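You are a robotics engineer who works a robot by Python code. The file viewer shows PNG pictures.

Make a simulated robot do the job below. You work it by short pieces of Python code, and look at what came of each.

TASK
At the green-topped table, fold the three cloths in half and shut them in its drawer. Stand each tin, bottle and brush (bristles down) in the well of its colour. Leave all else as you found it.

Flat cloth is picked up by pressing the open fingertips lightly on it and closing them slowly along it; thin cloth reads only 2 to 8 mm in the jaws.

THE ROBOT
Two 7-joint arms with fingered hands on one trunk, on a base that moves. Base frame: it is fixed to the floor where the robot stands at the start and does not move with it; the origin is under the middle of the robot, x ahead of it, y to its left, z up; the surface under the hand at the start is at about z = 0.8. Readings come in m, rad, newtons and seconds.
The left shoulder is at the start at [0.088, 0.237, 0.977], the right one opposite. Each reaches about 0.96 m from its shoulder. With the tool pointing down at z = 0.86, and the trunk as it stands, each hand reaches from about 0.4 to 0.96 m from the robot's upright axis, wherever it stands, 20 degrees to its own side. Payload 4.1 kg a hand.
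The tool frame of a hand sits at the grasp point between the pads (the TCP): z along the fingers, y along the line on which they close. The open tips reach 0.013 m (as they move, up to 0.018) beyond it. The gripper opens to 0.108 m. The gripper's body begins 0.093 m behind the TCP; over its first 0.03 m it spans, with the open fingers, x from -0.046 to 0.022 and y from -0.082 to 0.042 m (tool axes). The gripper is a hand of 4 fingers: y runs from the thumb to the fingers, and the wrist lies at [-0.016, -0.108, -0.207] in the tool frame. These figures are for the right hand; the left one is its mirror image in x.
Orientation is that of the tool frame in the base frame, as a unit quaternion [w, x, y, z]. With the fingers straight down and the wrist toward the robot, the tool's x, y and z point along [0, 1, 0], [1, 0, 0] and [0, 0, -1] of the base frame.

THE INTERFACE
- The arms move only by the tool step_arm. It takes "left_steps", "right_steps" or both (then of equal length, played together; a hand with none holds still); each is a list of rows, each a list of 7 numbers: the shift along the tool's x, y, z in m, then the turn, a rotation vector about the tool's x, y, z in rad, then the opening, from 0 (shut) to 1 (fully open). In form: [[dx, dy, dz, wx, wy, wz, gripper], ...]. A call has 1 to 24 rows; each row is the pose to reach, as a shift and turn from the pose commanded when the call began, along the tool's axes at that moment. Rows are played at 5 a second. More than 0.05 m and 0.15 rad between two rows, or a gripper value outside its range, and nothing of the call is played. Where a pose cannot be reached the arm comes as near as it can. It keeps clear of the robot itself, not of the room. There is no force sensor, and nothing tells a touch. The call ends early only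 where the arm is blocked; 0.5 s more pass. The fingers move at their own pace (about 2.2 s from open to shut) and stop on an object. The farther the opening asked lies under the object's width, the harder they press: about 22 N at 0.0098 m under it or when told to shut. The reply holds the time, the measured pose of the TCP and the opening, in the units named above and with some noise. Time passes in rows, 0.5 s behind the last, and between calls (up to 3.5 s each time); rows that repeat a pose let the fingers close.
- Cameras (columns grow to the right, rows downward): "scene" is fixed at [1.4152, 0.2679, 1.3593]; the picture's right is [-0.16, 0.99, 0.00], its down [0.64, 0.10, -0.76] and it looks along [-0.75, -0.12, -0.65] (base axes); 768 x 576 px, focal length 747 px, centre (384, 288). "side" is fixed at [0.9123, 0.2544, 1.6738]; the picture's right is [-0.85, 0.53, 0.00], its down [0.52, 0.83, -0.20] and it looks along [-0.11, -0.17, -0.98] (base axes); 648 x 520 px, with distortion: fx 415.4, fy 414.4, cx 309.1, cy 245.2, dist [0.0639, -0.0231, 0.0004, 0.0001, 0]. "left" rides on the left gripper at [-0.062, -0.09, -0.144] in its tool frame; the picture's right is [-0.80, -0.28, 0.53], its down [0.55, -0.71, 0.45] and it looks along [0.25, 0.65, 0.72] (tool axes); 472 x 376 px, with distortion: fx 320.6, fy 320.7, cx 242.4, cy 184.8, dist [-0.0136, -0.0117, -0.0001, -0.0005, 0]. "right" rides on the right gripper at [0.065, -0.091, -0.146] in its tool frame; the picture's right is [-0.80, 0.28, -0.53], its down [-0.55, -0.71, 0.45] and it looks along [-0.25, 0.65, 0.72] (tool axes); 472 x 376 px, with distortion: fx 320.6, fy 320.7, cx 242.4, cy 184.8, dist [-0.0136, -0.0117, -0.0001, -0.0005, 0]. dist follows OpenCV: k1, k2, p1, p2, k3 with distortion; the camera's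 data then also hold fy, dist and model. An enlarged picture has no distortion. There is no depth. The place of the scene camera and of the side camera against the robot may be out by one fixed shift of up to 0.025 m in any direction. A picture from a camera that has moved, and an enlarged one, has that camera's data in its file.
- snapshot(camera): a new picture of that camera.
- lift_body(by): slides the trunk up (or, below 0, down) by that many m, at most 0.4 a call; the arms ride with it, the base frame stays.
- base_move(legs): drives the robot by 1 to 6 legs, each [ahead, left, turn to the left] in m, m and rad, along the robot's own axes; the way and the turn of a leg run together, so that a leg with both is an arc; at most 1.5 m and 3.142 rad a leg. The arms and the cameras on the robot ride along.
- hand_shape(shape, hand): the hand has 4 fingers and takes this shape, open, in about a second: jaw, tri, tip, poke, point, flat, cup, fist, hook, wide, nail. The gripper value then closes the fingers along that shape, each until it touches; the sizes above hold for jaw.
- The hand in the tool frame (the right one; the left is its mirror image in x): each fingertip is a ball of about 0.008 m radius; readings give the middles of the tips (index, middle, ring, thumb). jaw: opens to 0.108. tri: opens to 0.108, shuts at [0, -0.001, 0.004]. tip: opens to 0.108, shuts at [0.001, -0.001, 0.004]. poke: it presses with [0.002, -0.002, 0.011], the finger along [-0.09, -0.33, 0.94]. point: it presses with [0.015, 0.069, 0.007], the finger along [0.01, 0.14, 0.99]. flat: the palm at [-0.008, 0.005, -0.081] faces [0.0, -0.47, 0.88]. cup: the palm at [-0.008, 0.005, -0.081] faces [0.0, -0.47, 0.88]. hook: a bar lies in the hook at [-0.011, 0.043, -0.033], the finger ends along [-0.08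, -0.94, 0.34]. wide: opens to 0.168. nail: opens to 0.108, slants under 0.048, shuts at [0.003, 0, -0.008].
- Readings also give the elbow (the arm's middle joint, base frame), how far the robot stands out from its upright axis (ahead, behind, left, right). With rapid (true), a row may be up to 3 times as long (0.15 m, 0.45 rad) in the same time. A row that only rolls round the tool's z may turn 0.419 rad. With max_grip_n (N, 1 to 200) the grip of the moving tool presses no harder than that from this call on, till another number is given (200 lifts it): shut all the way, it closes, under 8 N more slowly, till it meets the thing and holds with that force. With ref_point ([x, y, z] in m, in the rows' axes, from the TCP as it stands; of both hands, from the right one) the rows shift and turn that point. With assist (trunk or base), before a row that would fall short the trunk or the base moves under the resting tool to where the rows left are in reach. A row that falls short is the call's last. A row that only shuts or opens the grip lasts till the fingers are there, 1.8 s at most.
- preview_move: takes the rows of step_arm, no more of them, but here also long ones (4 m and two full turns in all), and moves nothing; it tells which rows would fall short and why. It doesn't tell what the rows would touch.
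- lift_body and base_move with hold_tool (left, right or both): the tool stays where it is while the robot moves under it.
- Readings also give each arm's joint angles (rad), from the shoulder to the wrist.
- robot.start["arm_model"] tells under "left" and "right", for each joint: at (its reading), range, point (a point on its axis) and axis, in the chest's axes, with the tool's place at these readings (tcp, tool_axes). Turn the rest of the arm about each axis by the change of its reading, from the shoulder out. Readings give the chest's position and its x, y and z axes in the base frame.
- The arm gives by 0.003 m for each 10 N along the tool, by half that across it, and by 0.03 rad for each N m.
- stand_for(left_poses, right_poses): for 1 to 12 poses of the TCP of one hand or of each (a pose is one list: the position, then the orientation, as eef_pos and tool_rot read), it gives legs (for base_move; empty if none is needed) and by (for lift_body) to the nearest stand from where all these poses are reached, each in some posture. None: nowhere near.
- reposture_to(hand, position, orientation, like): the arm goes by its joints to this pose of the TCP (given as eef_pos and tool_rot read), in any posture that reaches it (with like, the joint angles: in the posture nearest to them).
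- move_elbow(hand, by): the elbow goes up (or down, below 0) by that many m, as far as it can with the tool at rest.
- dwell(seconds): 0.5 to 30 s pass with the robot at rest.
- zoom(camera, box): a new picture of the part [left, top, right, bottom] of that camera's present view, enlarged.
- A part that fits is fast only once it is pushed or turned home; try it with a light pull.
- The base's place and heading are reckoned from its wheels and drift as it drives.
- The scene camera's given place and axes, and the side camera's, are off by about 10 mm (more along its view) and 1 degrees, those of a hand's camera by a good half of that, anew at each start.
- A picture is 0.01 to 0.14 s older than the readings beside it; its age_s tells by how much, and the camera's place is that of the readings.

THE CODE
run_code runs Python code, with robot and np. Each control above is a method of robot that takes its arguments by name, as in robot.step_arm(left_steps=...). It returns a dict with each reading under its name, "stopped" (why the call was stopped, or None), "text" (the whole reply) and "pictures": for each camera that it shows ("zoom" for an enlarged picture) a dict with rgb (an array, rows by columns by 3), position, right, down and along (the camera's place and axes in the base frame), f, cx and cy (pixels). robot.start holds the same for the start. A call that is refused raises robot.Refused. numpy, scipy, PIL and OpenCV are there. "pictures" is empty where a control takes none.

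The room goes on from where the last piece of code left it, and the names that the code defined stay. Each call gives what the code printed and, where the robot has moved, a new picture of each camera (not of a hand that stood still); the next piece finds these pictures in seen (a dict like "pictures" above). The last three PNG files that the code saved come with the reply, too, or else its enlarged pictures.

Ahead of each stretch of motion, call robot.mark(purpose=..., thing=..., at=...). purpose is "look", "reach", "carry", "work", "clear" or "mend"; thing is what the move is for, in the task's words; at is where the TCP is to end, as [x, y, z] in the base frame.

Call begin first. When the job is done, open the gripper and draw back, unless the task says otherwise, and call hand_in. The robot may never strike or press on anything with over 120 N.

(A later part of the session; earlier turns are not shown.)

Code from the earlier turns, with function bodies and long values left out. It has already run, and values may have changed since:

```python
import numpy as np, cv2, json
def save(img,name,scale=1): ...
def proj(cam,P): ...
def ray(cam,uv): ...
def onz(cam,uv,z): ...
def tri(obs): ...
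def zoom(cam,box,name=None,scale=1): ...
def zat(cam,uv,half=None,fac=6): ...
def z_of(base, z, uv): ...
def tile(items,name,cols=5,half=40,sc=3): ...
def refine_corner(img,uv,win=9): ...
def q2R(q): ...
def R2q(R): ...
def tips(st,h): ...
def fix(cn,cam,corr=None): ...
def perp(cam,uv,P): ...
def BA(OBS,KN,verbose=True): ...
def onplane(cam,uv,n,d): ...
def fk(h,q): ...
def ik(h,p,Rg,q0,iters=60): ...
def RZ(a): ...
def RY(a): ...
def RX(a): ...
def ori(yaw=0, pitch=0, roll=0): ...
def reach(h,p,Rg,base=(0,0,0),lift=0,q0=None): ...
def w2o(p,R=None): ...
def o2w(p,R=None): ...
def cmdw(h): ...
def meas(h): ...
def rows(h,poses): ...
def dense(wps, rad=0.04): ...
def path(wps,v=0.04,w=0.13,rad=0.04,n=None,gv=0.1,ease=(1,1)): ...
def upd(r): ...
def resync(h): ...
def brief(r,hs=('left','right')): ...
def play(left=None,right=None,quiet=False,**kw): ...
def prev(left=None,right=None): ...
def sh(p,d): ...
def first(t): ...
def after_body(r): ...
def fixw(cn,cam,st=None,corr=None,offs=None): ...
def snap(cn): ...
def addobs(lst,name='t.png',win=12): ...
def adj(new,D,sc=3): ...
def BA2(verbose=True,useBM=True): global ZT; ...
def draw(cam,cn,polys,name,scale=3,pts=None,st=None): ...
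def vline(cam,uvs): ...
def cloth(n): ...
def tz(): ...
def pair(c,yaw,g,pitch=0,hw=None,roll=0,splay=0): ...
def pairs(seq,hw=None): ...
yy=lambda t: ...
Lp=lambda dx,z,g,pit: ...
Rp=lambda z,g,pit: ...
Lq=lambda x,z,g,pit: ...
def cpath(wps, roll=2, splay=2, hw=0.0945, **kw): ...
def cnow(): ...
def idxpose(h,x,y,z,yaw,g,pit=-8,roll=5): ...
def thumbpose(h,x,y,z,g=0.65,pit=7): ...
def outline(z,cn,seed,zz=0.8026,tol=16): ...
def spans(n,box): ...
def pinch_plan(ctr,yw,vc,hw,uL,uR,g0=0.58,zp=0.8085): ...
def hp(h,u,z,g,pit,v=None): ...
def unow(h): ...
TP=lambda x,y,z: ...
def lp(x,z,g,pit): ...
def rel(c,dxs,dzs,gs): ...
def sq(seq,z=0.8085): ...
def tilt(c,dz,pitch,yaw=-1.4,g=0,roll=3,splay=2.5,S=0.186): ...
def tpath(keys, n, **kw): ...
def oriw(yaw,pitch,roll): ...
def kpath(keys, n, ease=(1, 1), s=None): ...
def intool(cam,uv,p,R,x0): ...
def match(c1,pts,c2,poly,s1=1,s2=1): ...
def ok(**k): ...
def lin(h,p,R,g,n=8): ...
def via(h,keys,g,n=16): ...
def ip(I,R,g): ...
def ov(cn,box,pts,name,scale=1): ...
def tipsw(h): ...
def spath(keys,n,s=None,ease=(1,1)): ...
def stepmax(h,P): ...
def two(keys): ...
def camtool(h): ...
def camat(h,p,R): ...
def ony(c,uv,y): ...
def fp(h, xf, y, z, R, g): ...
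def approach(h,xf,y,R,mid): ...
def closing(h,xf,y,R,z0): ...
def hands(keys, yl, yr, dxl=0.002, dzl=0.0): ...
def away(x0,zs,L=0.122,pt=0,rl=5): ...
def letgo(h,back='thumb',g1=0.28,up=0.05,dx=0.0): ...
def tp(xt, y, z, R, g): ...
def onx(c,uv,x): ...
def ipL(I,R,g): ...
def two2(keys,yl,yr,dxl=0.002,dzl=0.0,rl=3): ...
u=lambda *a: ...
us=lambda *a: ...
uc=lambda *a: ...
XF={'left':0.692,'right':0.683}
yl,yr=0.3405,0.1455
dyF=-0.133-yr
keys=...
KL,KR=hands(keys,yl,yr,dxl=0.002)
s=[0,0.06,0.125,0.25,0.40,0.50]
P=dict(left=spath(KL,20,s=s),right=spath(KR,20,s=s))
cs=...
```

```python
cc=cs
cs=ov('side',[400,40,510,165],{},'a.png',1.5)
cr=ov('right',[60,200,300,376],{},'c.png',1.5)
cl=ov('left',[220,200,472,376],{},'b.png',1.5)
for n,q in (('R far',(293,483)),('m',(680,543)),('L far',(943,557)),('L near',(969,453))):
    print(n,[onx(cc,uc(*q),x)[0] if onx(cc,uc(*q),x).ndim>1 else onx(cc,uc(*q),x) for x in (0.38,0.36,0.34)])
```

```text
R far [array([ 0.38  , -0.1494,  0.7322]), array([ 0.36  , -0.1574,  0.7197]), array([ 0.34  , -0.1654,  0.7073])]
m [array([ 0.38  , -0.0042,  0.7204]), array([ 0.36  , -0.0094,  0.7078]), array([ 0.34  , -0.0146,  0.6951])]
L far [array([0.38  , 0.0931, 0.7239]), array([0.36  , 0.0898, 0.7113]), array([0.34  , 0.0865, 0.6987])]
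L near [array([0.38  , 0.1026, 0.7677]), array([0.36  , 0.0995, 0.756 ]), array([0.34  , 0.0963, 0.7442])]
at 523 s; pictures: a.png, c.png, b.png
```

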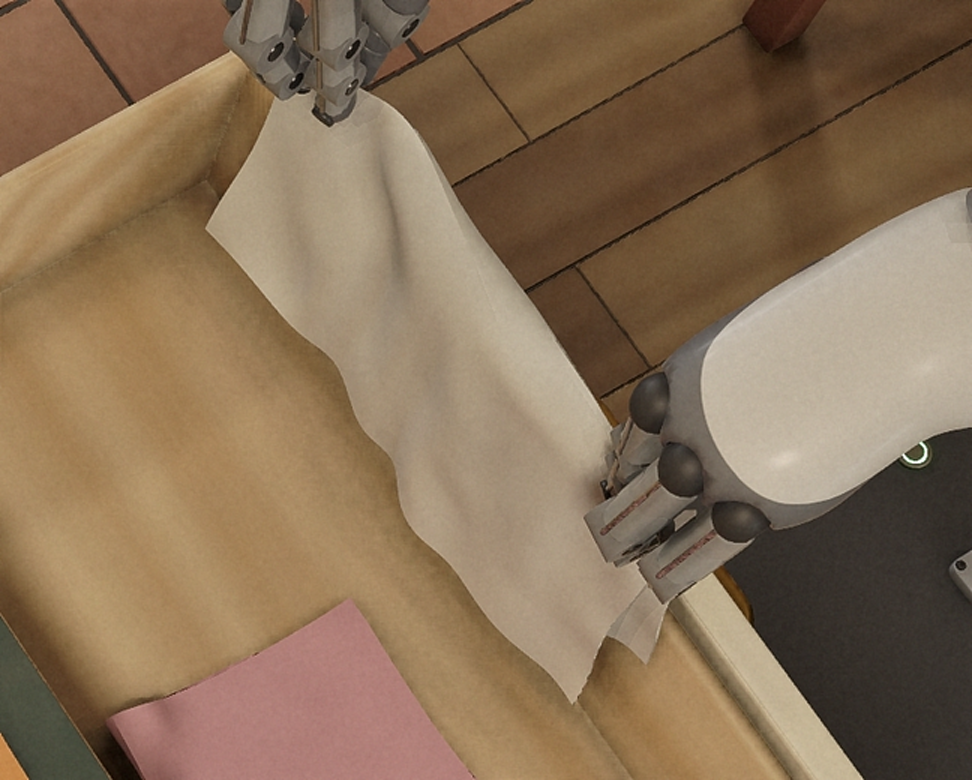

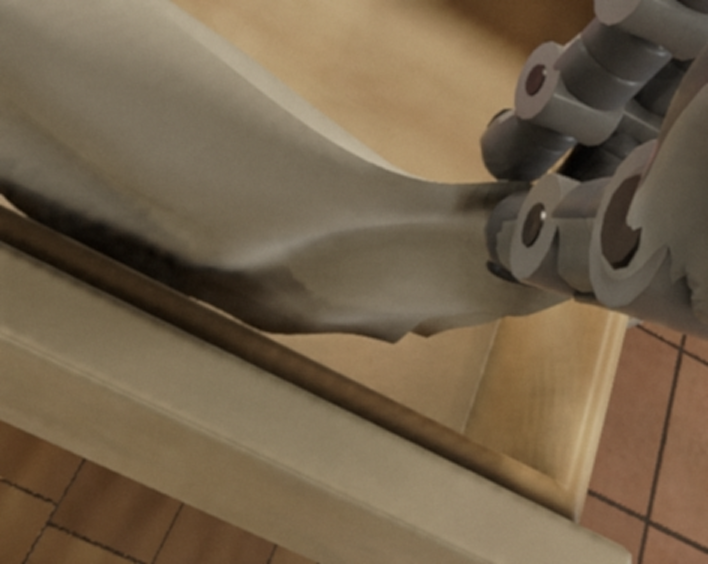

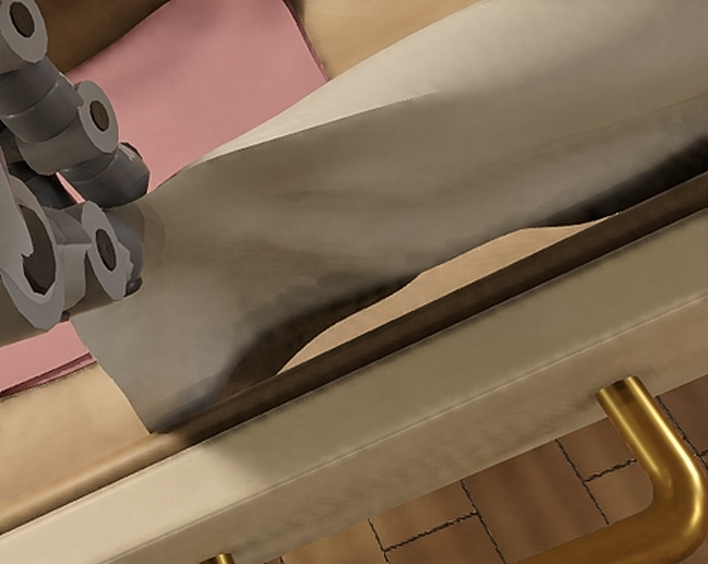

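```python
print('R far',tri([(cs,us(205,229)),(cc,uc(293,483))]))
print('R far',tri([(cs,us(205,229)),(cr,us(425,336))]))
print('L far',tri([(cs,us(573,702)),(cc,uc(943,557))]))
print('L near',tri([(cs,us(645,664)),(cc,uc(969,453))]))
for z in (0.71,0.72,0.73,0.74,0.75):print('R near',onz(cr,us(397,343),z),'R far',onz(cr,us(425,336),z))
print(tipsw('left'),tipsw('right'))
```

```text
R far (array([ 0.3656, -0.1553,  0.7232]), [0.00014718225827411565, 0.0001471822582741694])
R far (array([ 0.3644, -0.1565,  0.7212]), [0.0001599884730135351, 0.00015998847301333647])
L far (array([0.3504, 0.0882, 0.7052]), [6.490808974653957e-05, 6.490808974651265e-05])
L near (array([0.3399, 0.0964, 0.7442]), [7.15399038384414e-05, 7.153990383844997e-05])
R near [[ 0.3627 -0.1523  0.71  ]] R far [[ 0.3684 -0.16    0.71  ]]
R near [[ 0.3594 -0.1495  0.72  ]] R far [[ 0.3649 -0.157   0.72  ]]
R near [[ 0.3561 -0.1467  0.73  ]] R far [[ 0.3614 -0.1539  0.73  ]]
R near [[ 0.3527 -0.144   0.74  ]] R far [[ 0.3578 -0.1509  0.74  ]]
R near [[ 0.3494 -0.1412  0.75  ]] R far [[ 0.3543 -0.1479  0.75  ]]
[[0.364  0.0548 0.8417]
 [0.3658 0.0724 0.8397]
 [0.366  0.0894 0.8418]
 [0.3515 0.0631 0.8412]] [[ 0.362  -0.1247  0.8407]
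 [ 0.3625 -0.142   0.8387]
 [ 0.3617 -0.1595  0.8418]
 [ 0.3471 -0.1328  0.8406]]
at 523 s; pictures: none, as the robot has not moved
```

```python
robot.mark(purpose='mend',thing='white cloth',at=[0.60,0.26,0.82])
keys=[(0.41,0.895,-0.215,0,5,0),(0.49,0.945,-0.085,0,5,0),(0.60,0.953,0.005,0,5,0),(0.72,0.95,0.018,0,4,0)]
KL,KR=hands(keys,yl,yr,dxl=0.002)
s=[0,0.09,0.25,0.39,0.51]
P1=dict(left=spath(KL,16,s=s),right=spath(KR,16,s=s))
keys2=[(0.72,0.95,0.018,0,4,0),(0.675,0.925,0.018,0,4,0),(0.642,0.89,0.018,0,3,0),(0.615,0.852,0.018,0,3,0),(0.597,0.822,0.018,0,3,0)]
KL,KR=hands(keys2,yl,yr,dxl=0.002)
s=[0,0.052,0.10,0.147,0.182]
P2=dict(left=spath(KL[1:],10,s=s),right=spath(KR[1:],10,s=s))
print(ok(**P1),stepmax('left',P1['left']))
if ok(**P1)=='OK':
    r=play(**P1)
    print(ok(**P2))
    if ok(**P2)=='OK':
        r=play(**P2)
        cs=ov('side',[360,190,510,340],{},'a.png',1.5)
        cl=ov('left',[170,100,472,376],{},'b.png',1.3)
        cc=ov('scene',[350,165,610,310],{},'c.png',1.3)
```

```text
OK (np.float64(0.039), 0.007)
t 527.9 stopped None base [-0.096, 0.1903, 0.004] chest z 1.1377
  left [0.7222 0.3609 0.9501] err [0.0002 0.0024 0.0001] rot err [-0.002 -0.002  0.001] w 0.0 elbow [0.337, 0.61, 1.147] q [1.368, 0.836, -1.272, 1.506, 1.031, -1.089, 1.089]
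  right [0.7184 0.1658 0.9501] err [0.0004 0.0023 0.0001] rot err [ 0.001  0.    -0.002] w 0.0 elbow [0.376, -0.086, 1.244] q [1.754, 0.572, -1.754, 1.002, -1.602, 0.862, -2.187]
OK
t 531.5 stopped None base [-0.096, 0.1903, 0.004] chest z 1.1376
  left [0.5984 0.3608 0.8218] err [-0.0006  0.0023 -0.0002] rot err [-0.001  0.003  0.002] w 0.0 elbow [0.288, 0.668, 1.074] q [1.1, 0.941, -1.349, 1.909, 0.651, -1.119, 1.431]
  right [0.5952 0.1645 0.822 ] err [ 0.0002  0.001  -0.    ] rot err [ 0.001 -0.002 -0.003] w 0.0 elbow [0.377, -0.103, 1.231] q [1.721, 0.6, -1.895, 1.497, -2.047, 0.841, -1.52]
at 532 s; pictures: scene, right, left, side, a.png, b.png, c.png
```

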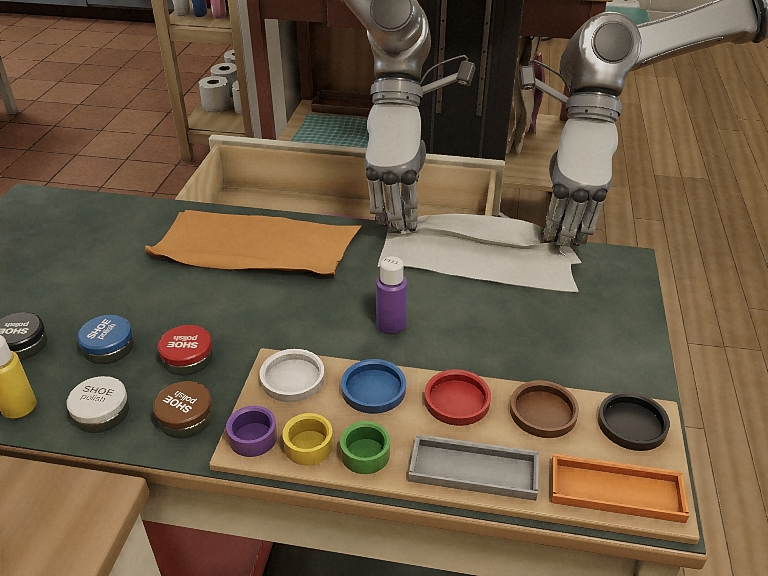

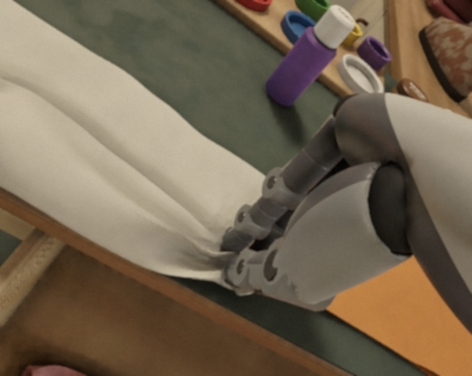

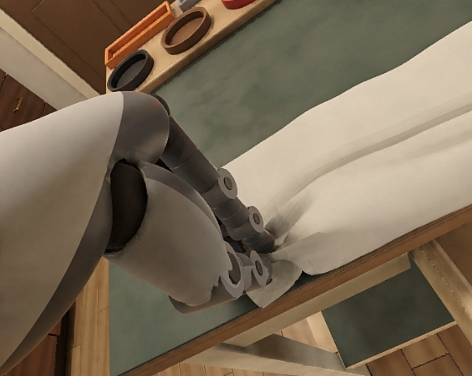

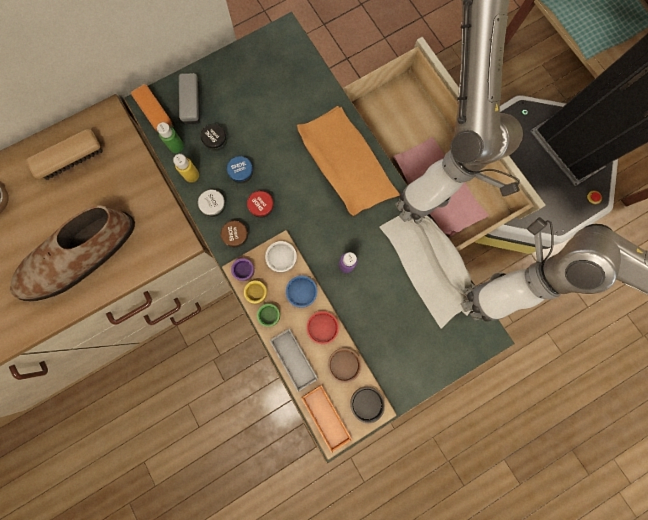

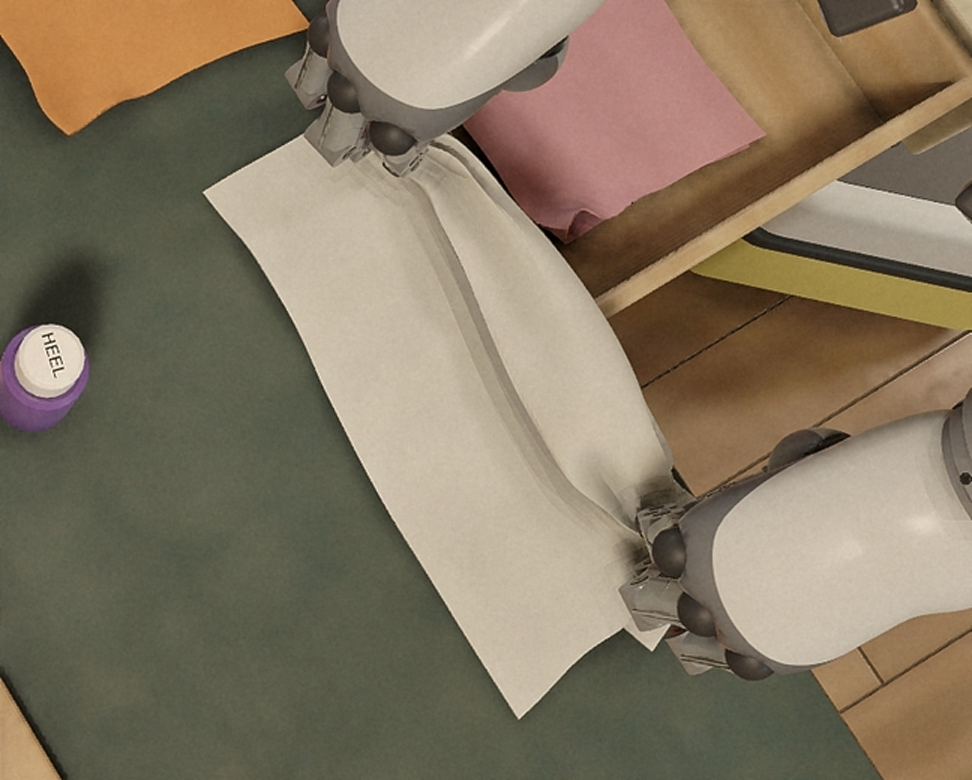

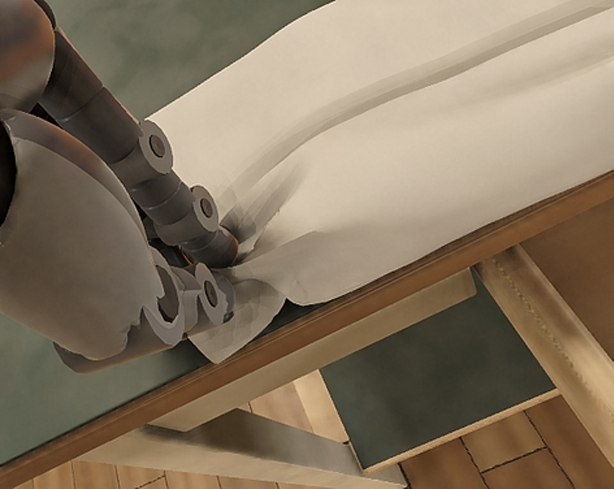

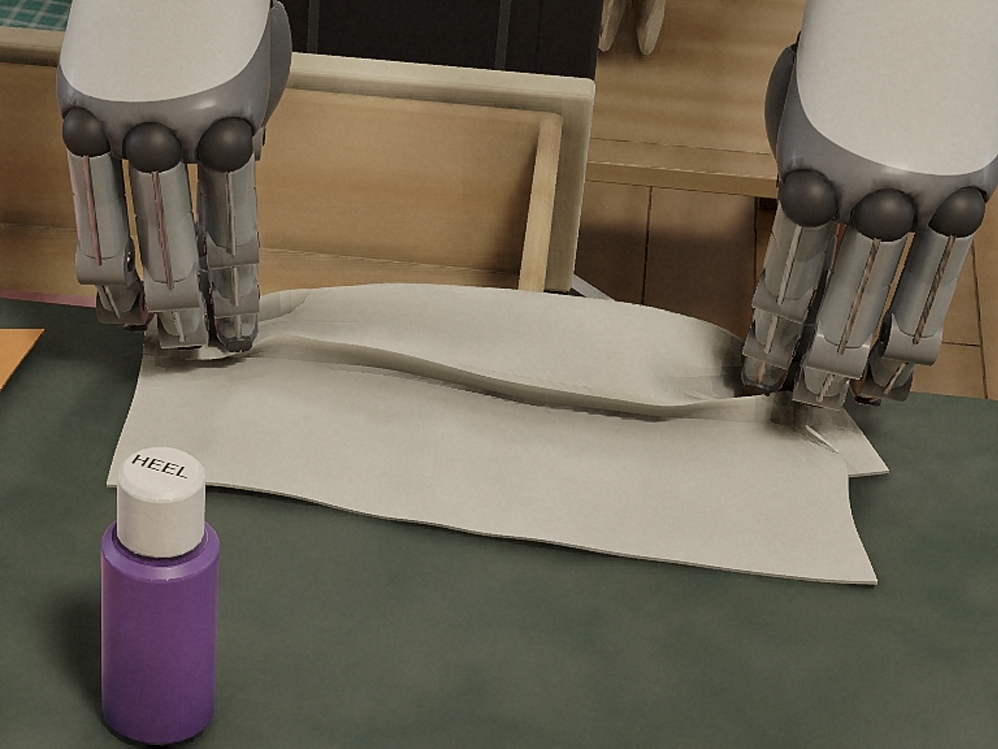

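```python
robot.mark(purpose='mend',thing='white cloth',at=[0.605,0.325,0.82])
D=0.085
keys=[(0.62,0.875,0.03,0,3,0),(0.675,0.935,0.06,2,4,0),(0.775,0.948,D,5,4,0)]
KL,KR=hands(keys,yl,yr,dxl=0.002)
s=[0,0.06,0.145,0.25]
P1=dict(left=spath(KL,11,s=s),right=spath(KR,11,s=s))
keys2=[(0.775,0.948,D,5,4,0),(0.715,0.924,D,3,4,0),(0.68,0.898,D,2,3,0),(0.64,0.861,D,1,3,0),(0.605,0.822,D,0,3,0)]
KL,KR=hands(keys2,yl,yr,dxl=0.002)
s=[0,0.065,0.108,0.162,0.215]
P2=dict(left=spath(KL[1:],12,s=s),right=spath(KR[1:],12,s=s))
P={h:P1[h]+P2[h] for h in P1}
print(ok(**P),stepmax('left',P['left']))
if ok(**P)=='OK':
    r=play(**P)
    cs=ov('side',[375,215,525,365],{},'a.png',1.5)
    cl=ov('left',[170,100,472,376],{},'b.png',1.3)
    cc=ov('scene',[400,175,660,320],{},'c.png',1.3)
```

```text
OK (np.float64(0.03), 0.015)
t 536.6 stopped None base [-0.096, 0.1903, 0.004] chest z 1.1388
  left [0.6068 0.4291 0.8223] err [-0.0002  0.0036  0.0003] rot err [ 0.003 -0.002  0.003] w 0.0 elbow [0.258, 0.703, 1.086] q [1.056, 1.056, -1.323, 1.887, 0.689, -1.009, 1.328]
  right [0.6029 0.2314 0.8217] err [-0.0001  0.0009 -0.0003] rot err [-0.004 -0.005 -0.   ] w 0.0 elbow [0.383, -0.038, 1.226] q [1.751, 0.433, -1.908, 1.346, -1.963, 0.85, -1.531]
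at 537 s; pictures: scene, right, left, side, a.png, b.png, c.png
```

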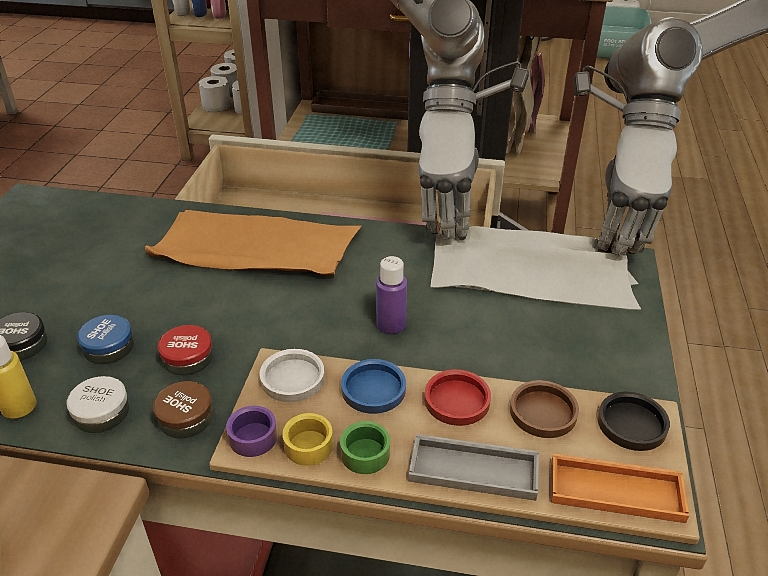

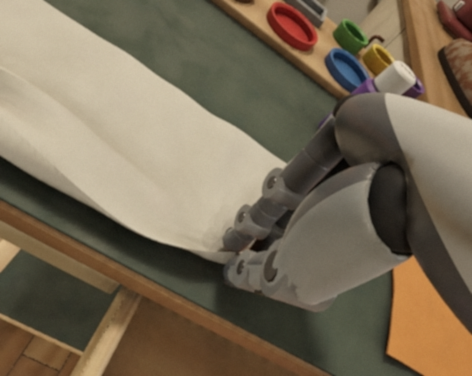

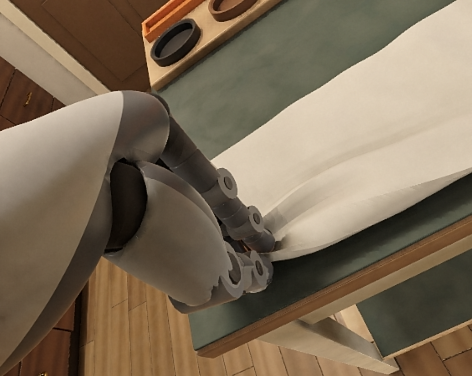

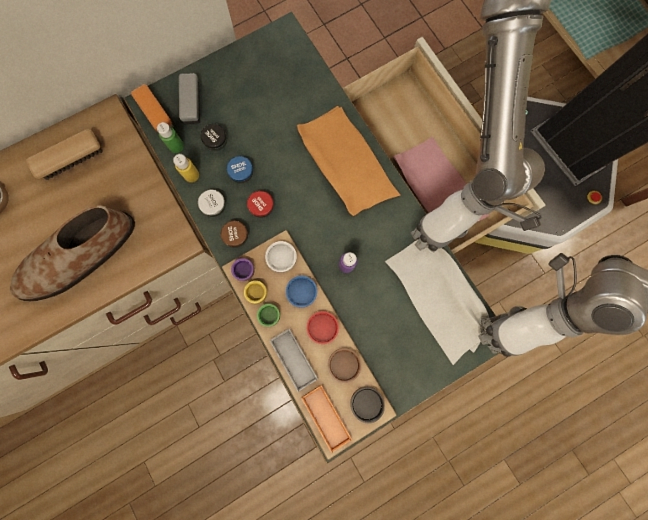

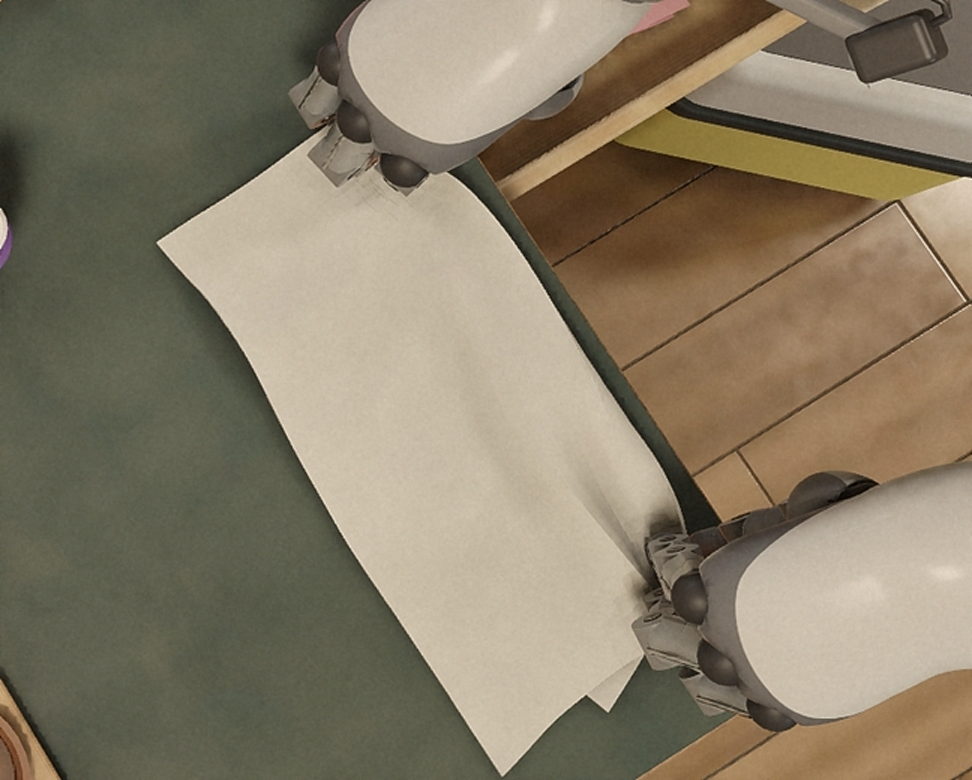

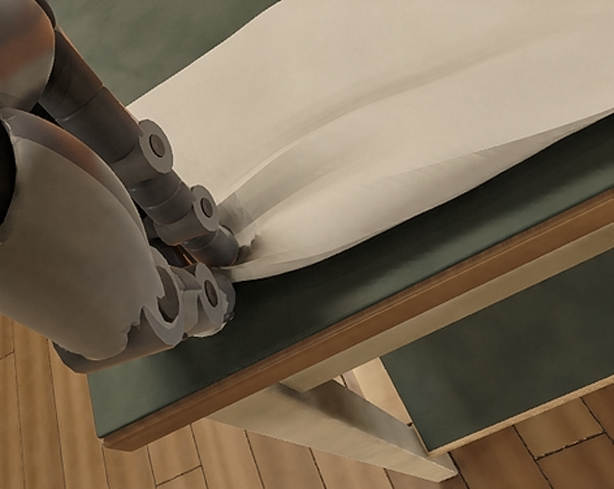

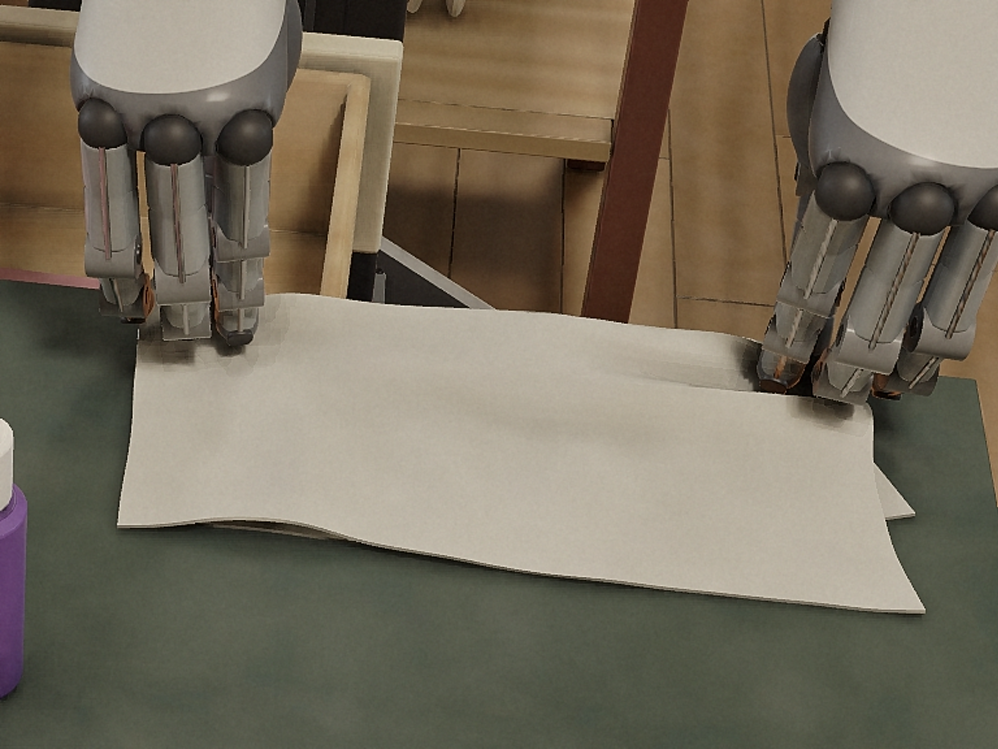

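```python
print('top R',tri([(cs,us(156,243)),(cc,uc(118,525))]))
print('top L',tri([(cs,us(501,777)),(cc,uc(924,610))]))
print('under L',tri([(cs,us(608,712)),(cc,uc(914,515))]))
for q in ((500,225),(570,330),(640,435),(680,510)): print('fold',onz(cs,us(*q),0.812))
for q in ((585,697),(645,655)): print('edge',onz(cs,us(*q),0.808))
print(tipsw('left'))
c1=ov('scene',[580,215,670,315],{},'a.png',1.2)
c2=ov('left',[190,200,330,320],{},'b.png',1.2)
c3=ov('right',[0,40,260,300],{},'c.png',1.5)
```

```text
top R (array([0.7035, 0.2117, 0.8037]), [4.380800562014611e-05, 4.380800562012202e-05])
top L (array([0.7077, 0.4603, 0.8049]), [0.0002113508653723615, 0.00021135086537215118])
under L (array([0.6563, 0.4632, 0.8019]), [0.00018525384401134334, 0.00018525384401137668])
fold [[0.5814 0.2807 0.812 ]]
fold [[0.5827 0.331  0.812 ]]
fold [[0.584  0.3803 0.812 ]]
fold [[0.5882 0.4128 0.812 ]]
edge [[0.6624 0.4525 0.808 ]]
edge [[0.6326 0.452  0.808 ]]
[[0.6052 0.4215 0.8192]
 [0.607  0.4386 0.8171]
 [0.6069 0.4561 0.8201]
 [0.5918 0.4294 0.8191]]
at 537 s; pictures: a.png, b.png, c.png
```

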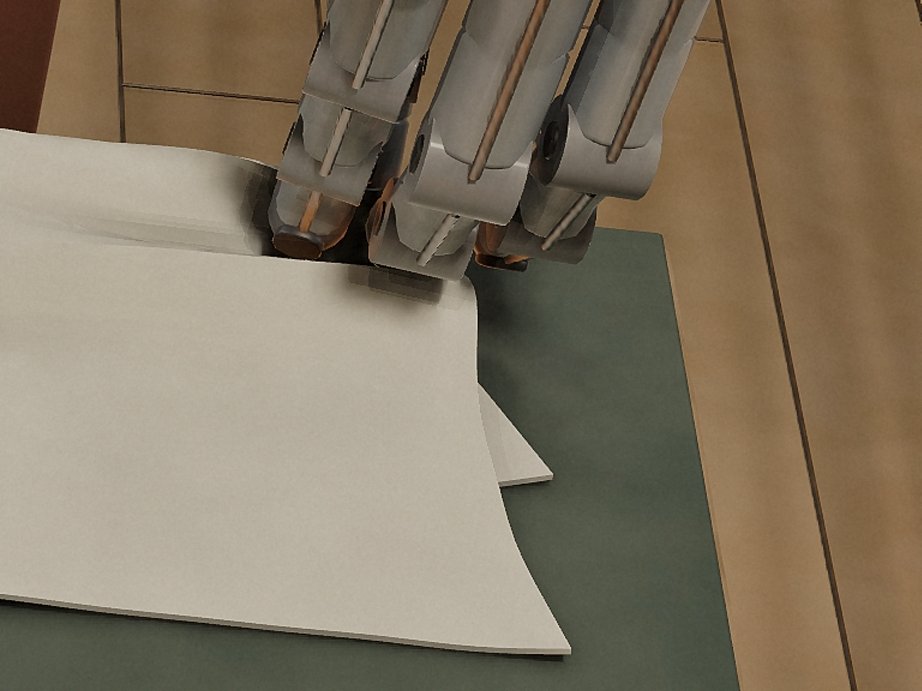

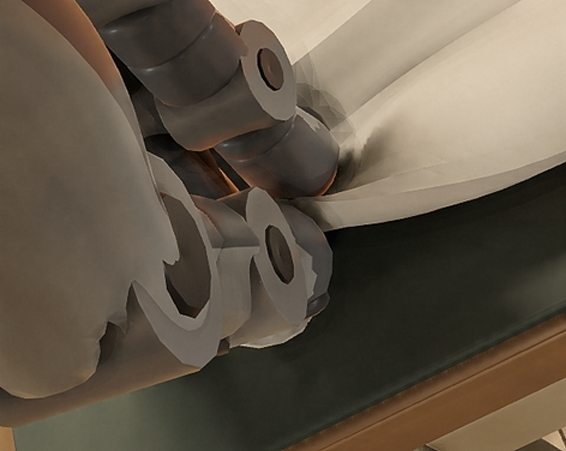

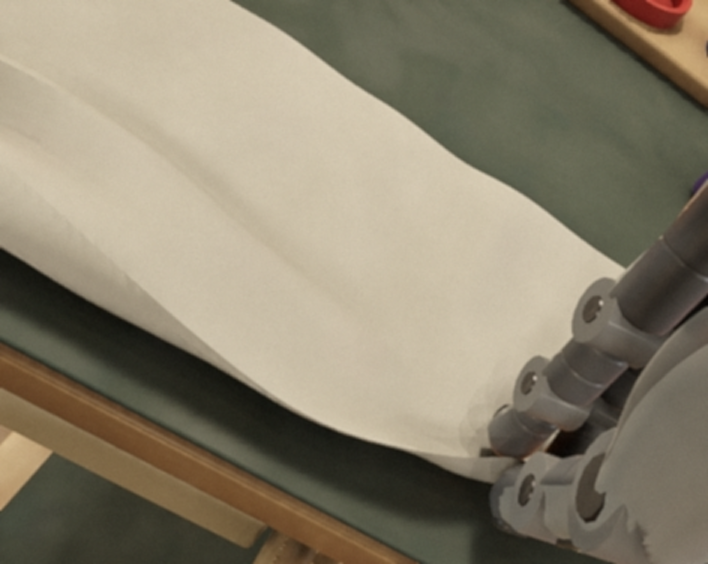

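```python
robot.mark(purpose='mend',thing='white cloth',at=[0.612,0.425,0.838])
p,R,_=cmdw('left')
xt=p[0]-0.009
L=[tp(xt+dx,p[1],p[2]+dz,R,g) for g,dz,dx in ((0.06,0.001,-0.002),(0.12,0.005,-0.005),(0.18,0.011,-0.007),(0.23,0.016,-0.008),(0.25,0.018,-0.008))]
r=play(left=L)
cs=ov('side',[425,270,515,370],{},'a.png',1.5)
cl=ov('left',[170,130,400,350],{},'b.png',1.5)
cc=ov('scene',[550,205,680,320],{},'c.png',1.3)
```

```text
t 538.2 stopped None base [-0.096, 0.1903, 0.004] chest z 1.1387
  left [0.6124 0.4281 0.8387] err [-0.0001  0.003  -0.0013] rot err [ 0.001 -0.    -0.   ] w 0.0227 elbow [0.262, 0.702, 1.095] q [1.084, 1.061, -1.311, 1.888, 0.731, -1.026, 1.307]
at 538 s; pictures: scene, left, side, a.png, b.png, c.png
```

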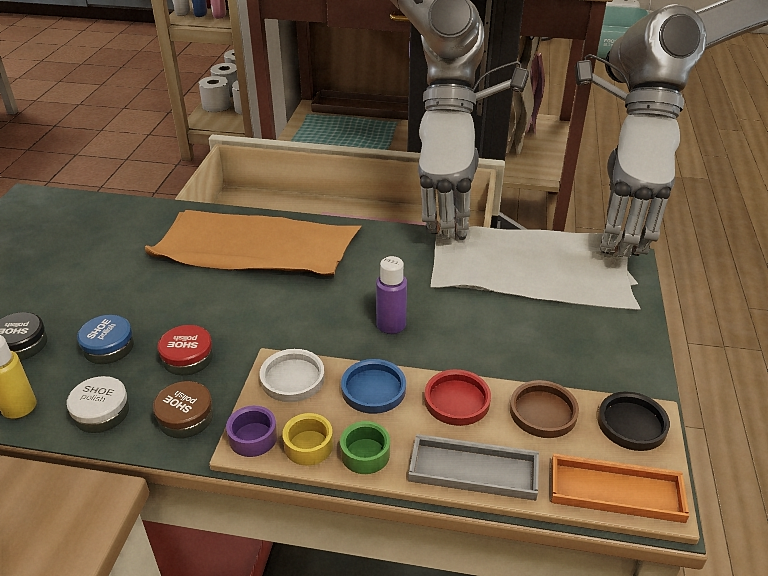

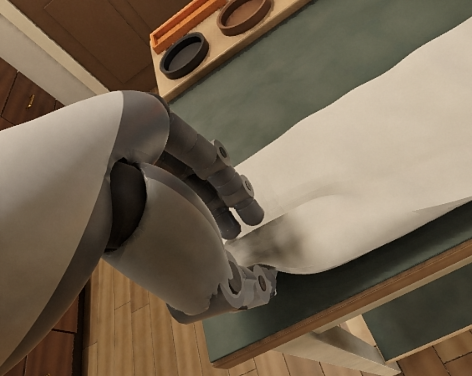

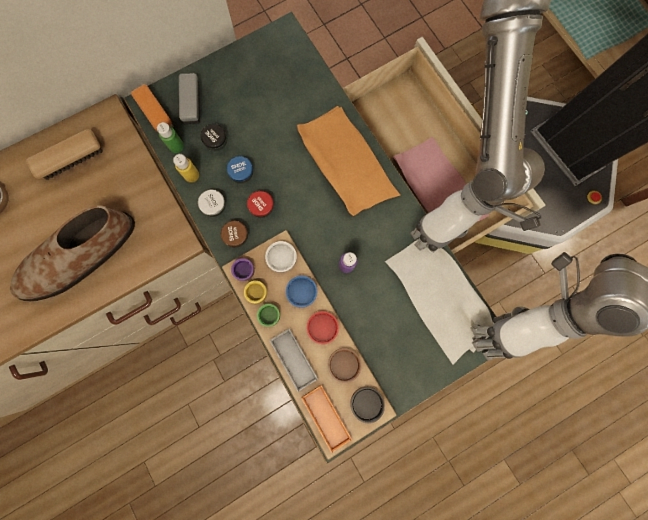

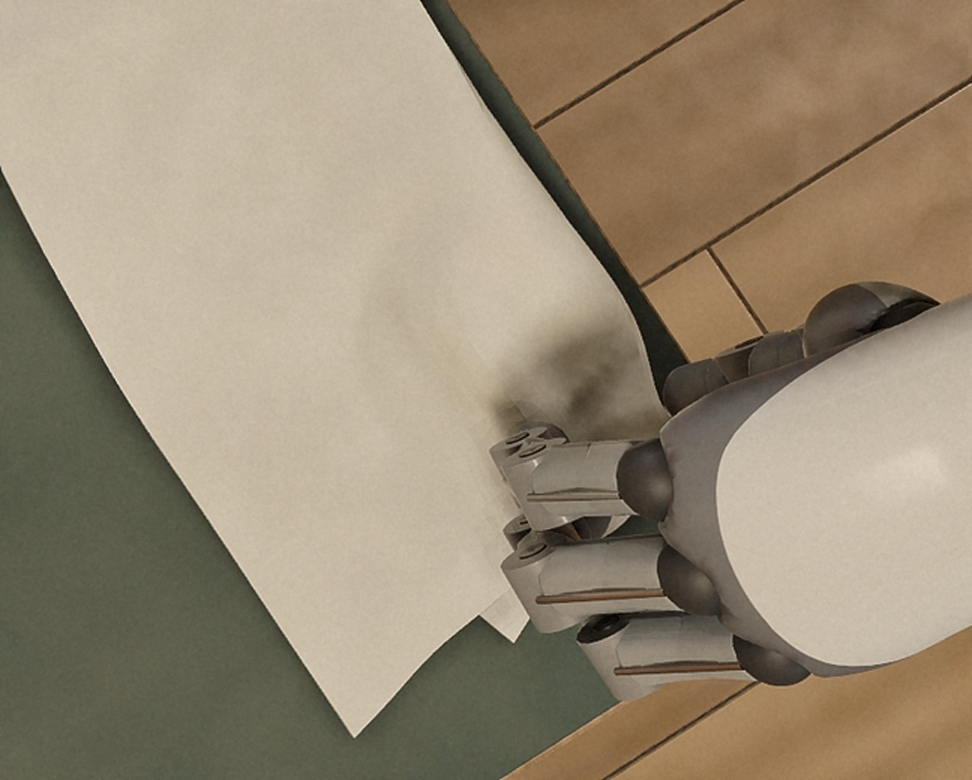

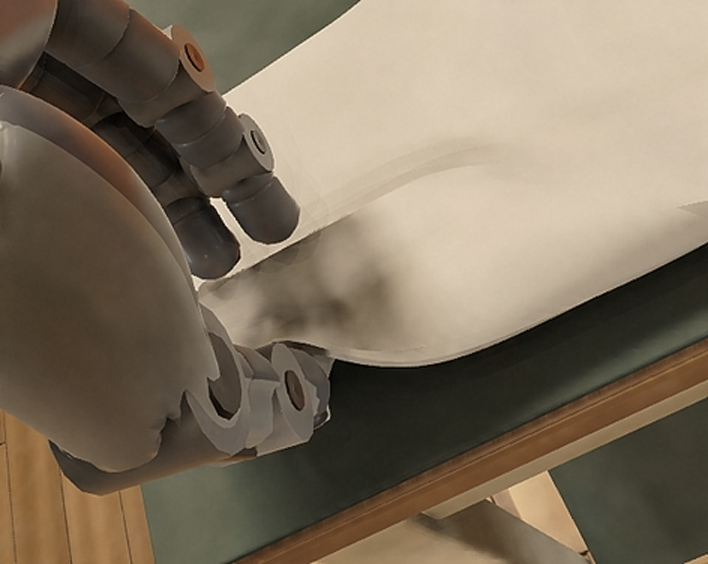

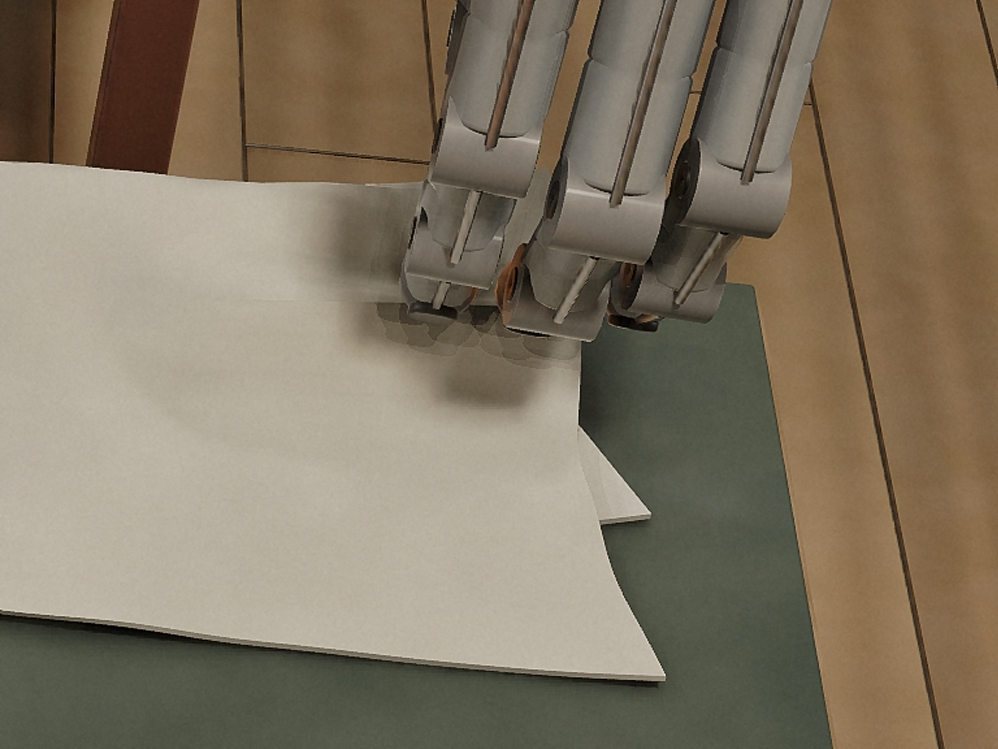

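```python
print('crest'); match(cl,[(215,280),(260,260),(340,220),(400,185)],cc,[(240,297),(400,303),(500,308),(580,315)],1.5,1.3)
print('near'); match(cl,[(335,360),(400,366),(480,350),(600,295)],cs,[(480,100),(560,210),(625,300),(645,350),(670,420)],1.5,1.5)
print('near2'); match(cc,[(420,183),(370,184),(250,181),(100,167)],cs,[(400,0),(480,100),(560,210),(625,300),(645,350),(670,420)],1.3,1.5)
print('left edge'); 
for q in ((580,340),(580,425),(600,525)):
    print([ony(cc,uc(*q),y) for y in (0.445,0.452)])
print(tipsw('left'))
c2=ov('left',[200,200,320,320],{},'b.png',1.5)
c1=ov('side',[460,310,505,360],{},'a.png',1.2)
```

```text
crest
(215, 280) [0.6288 0.4411 0.827 ] 0.0001
(260, 260) [0.6278 0.4284 0.826 ] 0.0003
(340, 220) [0.6271 0.4059 0.8242] 0.0005
(400, 185) [0.6275 0.3886 0.8234] 0.0001
near
(335, 360) [0.5928 0.4189 0.83  ] 0.0001
(400, 366) [0.5872 0.4075 0.8239] 0.0001
(480, 350) [0.5841 0.3912 0.8184] 0.0
(600, 295) [0.5836 0.3634 0.8155] 0.0005
near2
(420, 183) [0.5933 0.4201 0.8302] 0.0003
(370, 184) [0.5891 0.4114 0.8262] 0.0002
(250, 181) [0.5855 0.3885 0.8219] 0.0005
(100, 167) [0.5863 0.3593 0.8227] 0.0002
left edge
[array([0.6457, 0.445 , 0.8332]), array([0.6159, 0.452 , 0.8122])]
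[array([0.6621, 0.445 , 0.8256]), array([0.6329, 0.452 , 0.8043])]
[array([0.6949, 0.445 , 0.8279]), array([0.667 , 0.452 , 0.8066])]
[[0.6312 0.4192 0.8341]
 [0.633  0.4375 0.8341]
 [0.6343 0.4561 0.838 ]
 [0.5895 0.4293 0.8357]]
at 538 s; pictures: b.png, a.png
```

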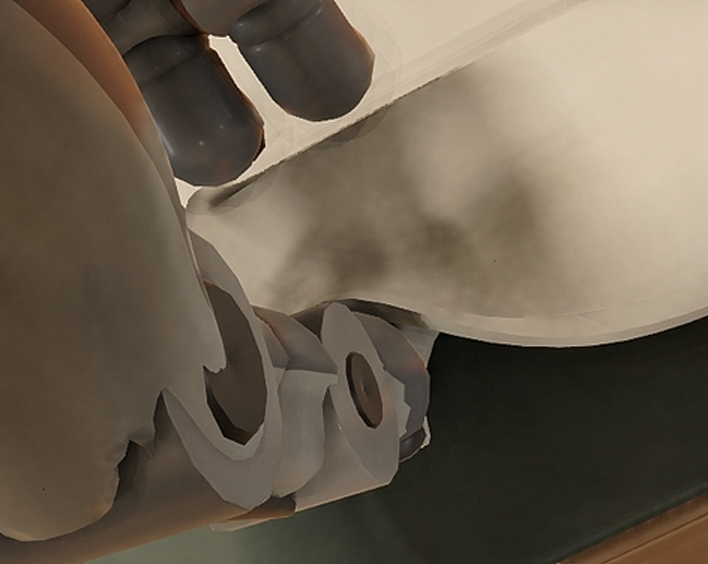

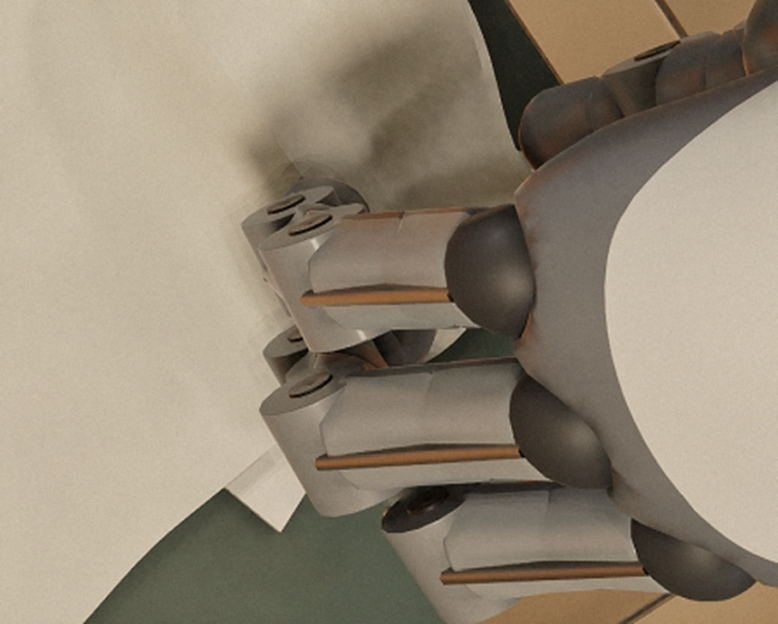

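```python
robot.mark(purpose='mend',thing='white cloth',at=[0.600,0.425,0.821])
p,R,_=cmdw('left')
L=[(np.array([x,p[1],z]),R,g) for x,z,g in ((0.606,0.840,0.19),(0.601,0.837,0.14),(0.600,0.829,0.13),(0.600,0.823,0.13),(0.600,0.821,0.13))]
r=play(left=L)
print(tipsw('left'))
cl=ov('left',[190,170,350,330],{},'b.png',1.5)
cc=ov('scene',[550,205,680,320],{},'c.png',1.0)
cs=ov('side',[440,290,510,365],{},'a.png',1.2)
```

```text
t 539.9 stopped None base [-0.096, 0.1903, 0.004] chest z 1.1387
  left [0.6001 0.4281 0.8205] err [ 0.0001  0.003  -0.0005] rot err [ 0.001 -0.    -0.   ] w 0.0144 elbow [0.255, 0.705, 1.083] q [1.04, 1.061, -1.312, 1.909, 0.677, -1.023, 1.335]
[[0.6129 0.4179 0.8173]
 [0.6145 0.4374 0.8161]
 [0.6138 0.4564 0.8189]
 [0.5866 0.4279 0.8182]]
at 540 s; pictures: scene, left, side, b.png, c.png, a.png
```

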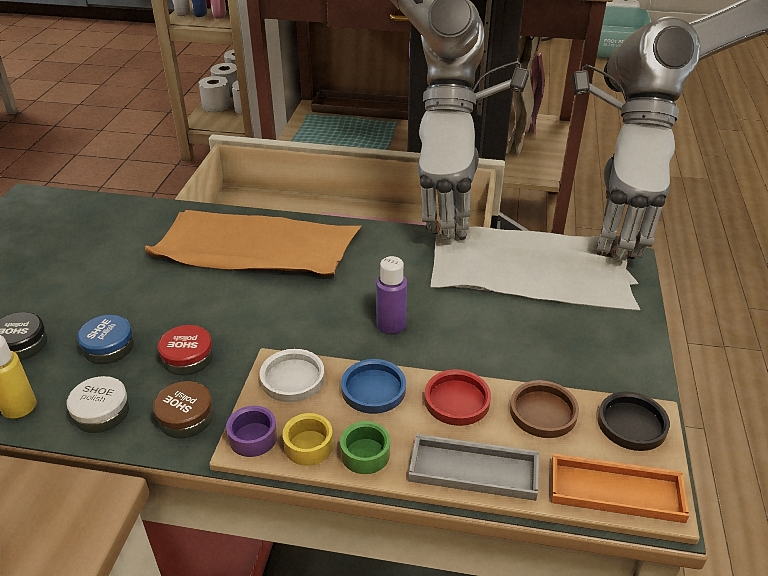

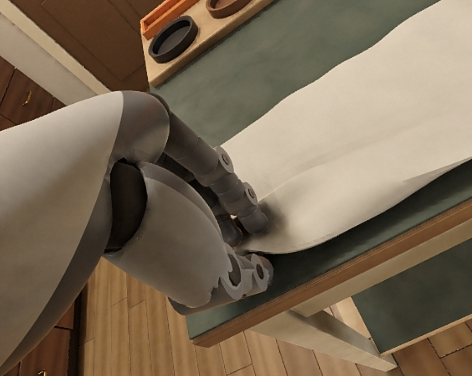

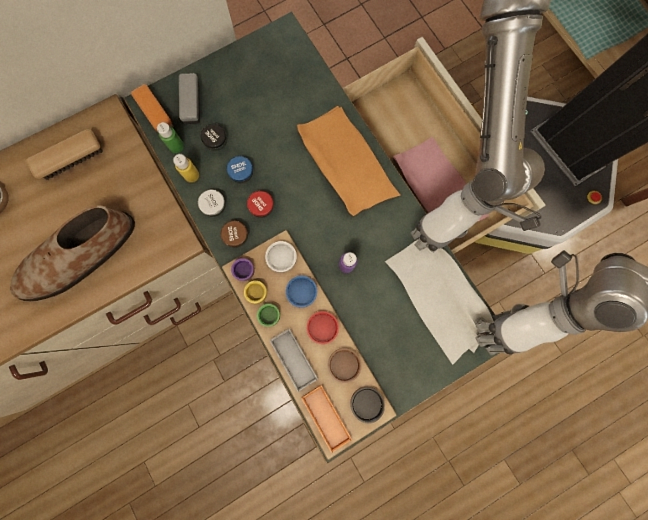

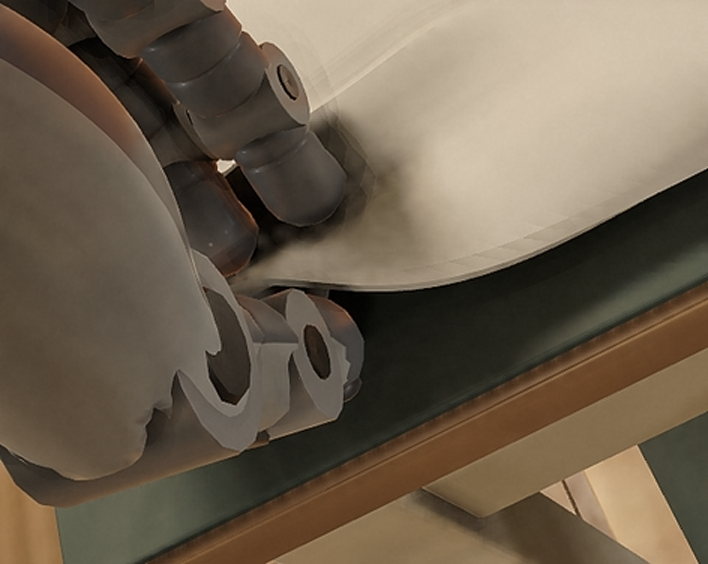

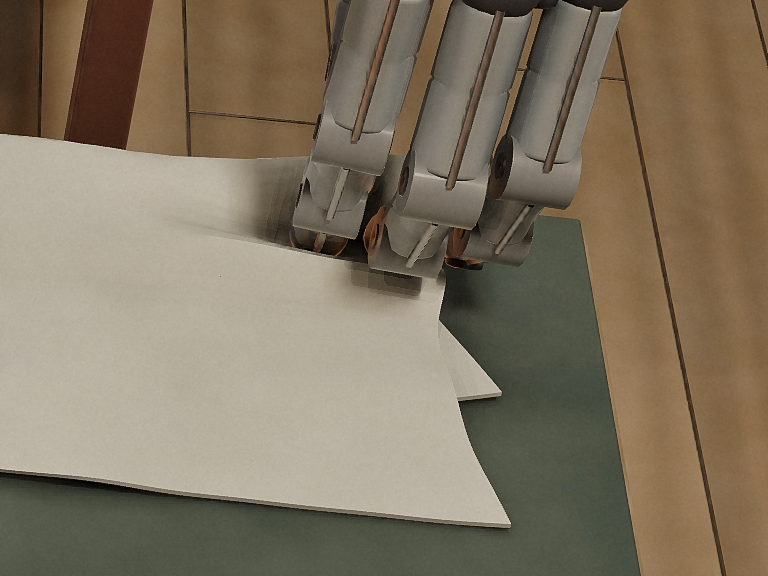

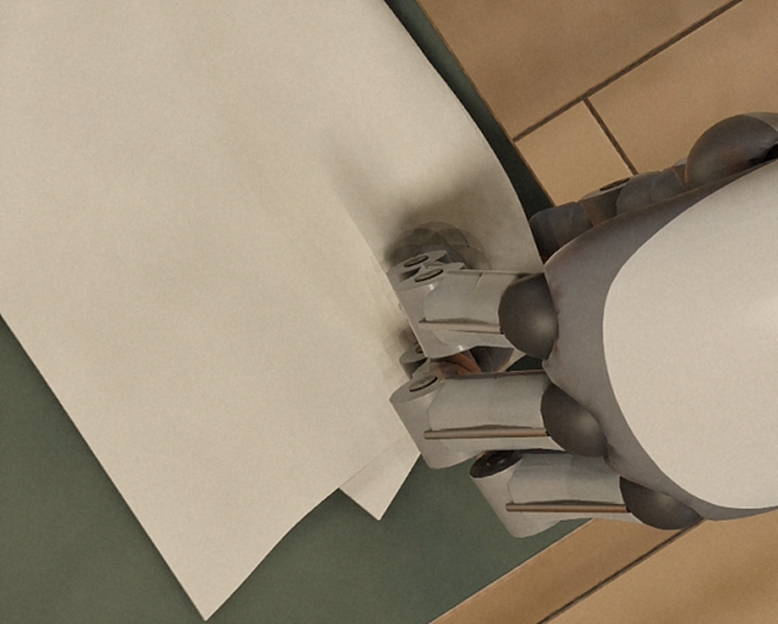

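```python
robot.mark(purpose='mend',thing='white cloth',at=[0.606,0.425,0.822])
p,R,_=cmdw('left')
L=[tp(xt,p[1],z,R,g) for xt,z,g in ((0.585,0.831,0.13),(0.585,0.841,0.17),(0.585,0.843,0.28),(0.585,0.841,0.39),(0.585,0.832,0.40),(0.585,0.824,0.40),(0.585,0.822,0.40))]
r=play(left=L)
print(tipsw('left'))
cl=ov('left',[170,130,400,350],{},'b.png',1.5)
cc=ov('scene',[550,205,680,320],{},'c.png',1.0)
cs=ov('side',[440,290,510,365],{},'a.png',1.2)
```

```text
t 542.1 stopped None base [-0.096, 0.1903, 0.004] chest z 1.1374
  left [0.6157 0.4277 0.8212] err [ 0.0001  0.0032 -0.0008] rot err [ 0.001 -0.    -0.   ] w 0.0422 elbow [0.263, 0.698, 1.085] q [1.068, 1.042, -1.326, 1.857, 0.705, -1.002, 1.312]
[[0.6444 0.4182 0.8177]
 [0.6453 0.4366 0.8172]
 [0.6463 0.4552 0.8196]
 [0.5855 0.4304 0.8178]]
at 542 s; pictures: scene, left, side, b.png, c.png, a.png
```

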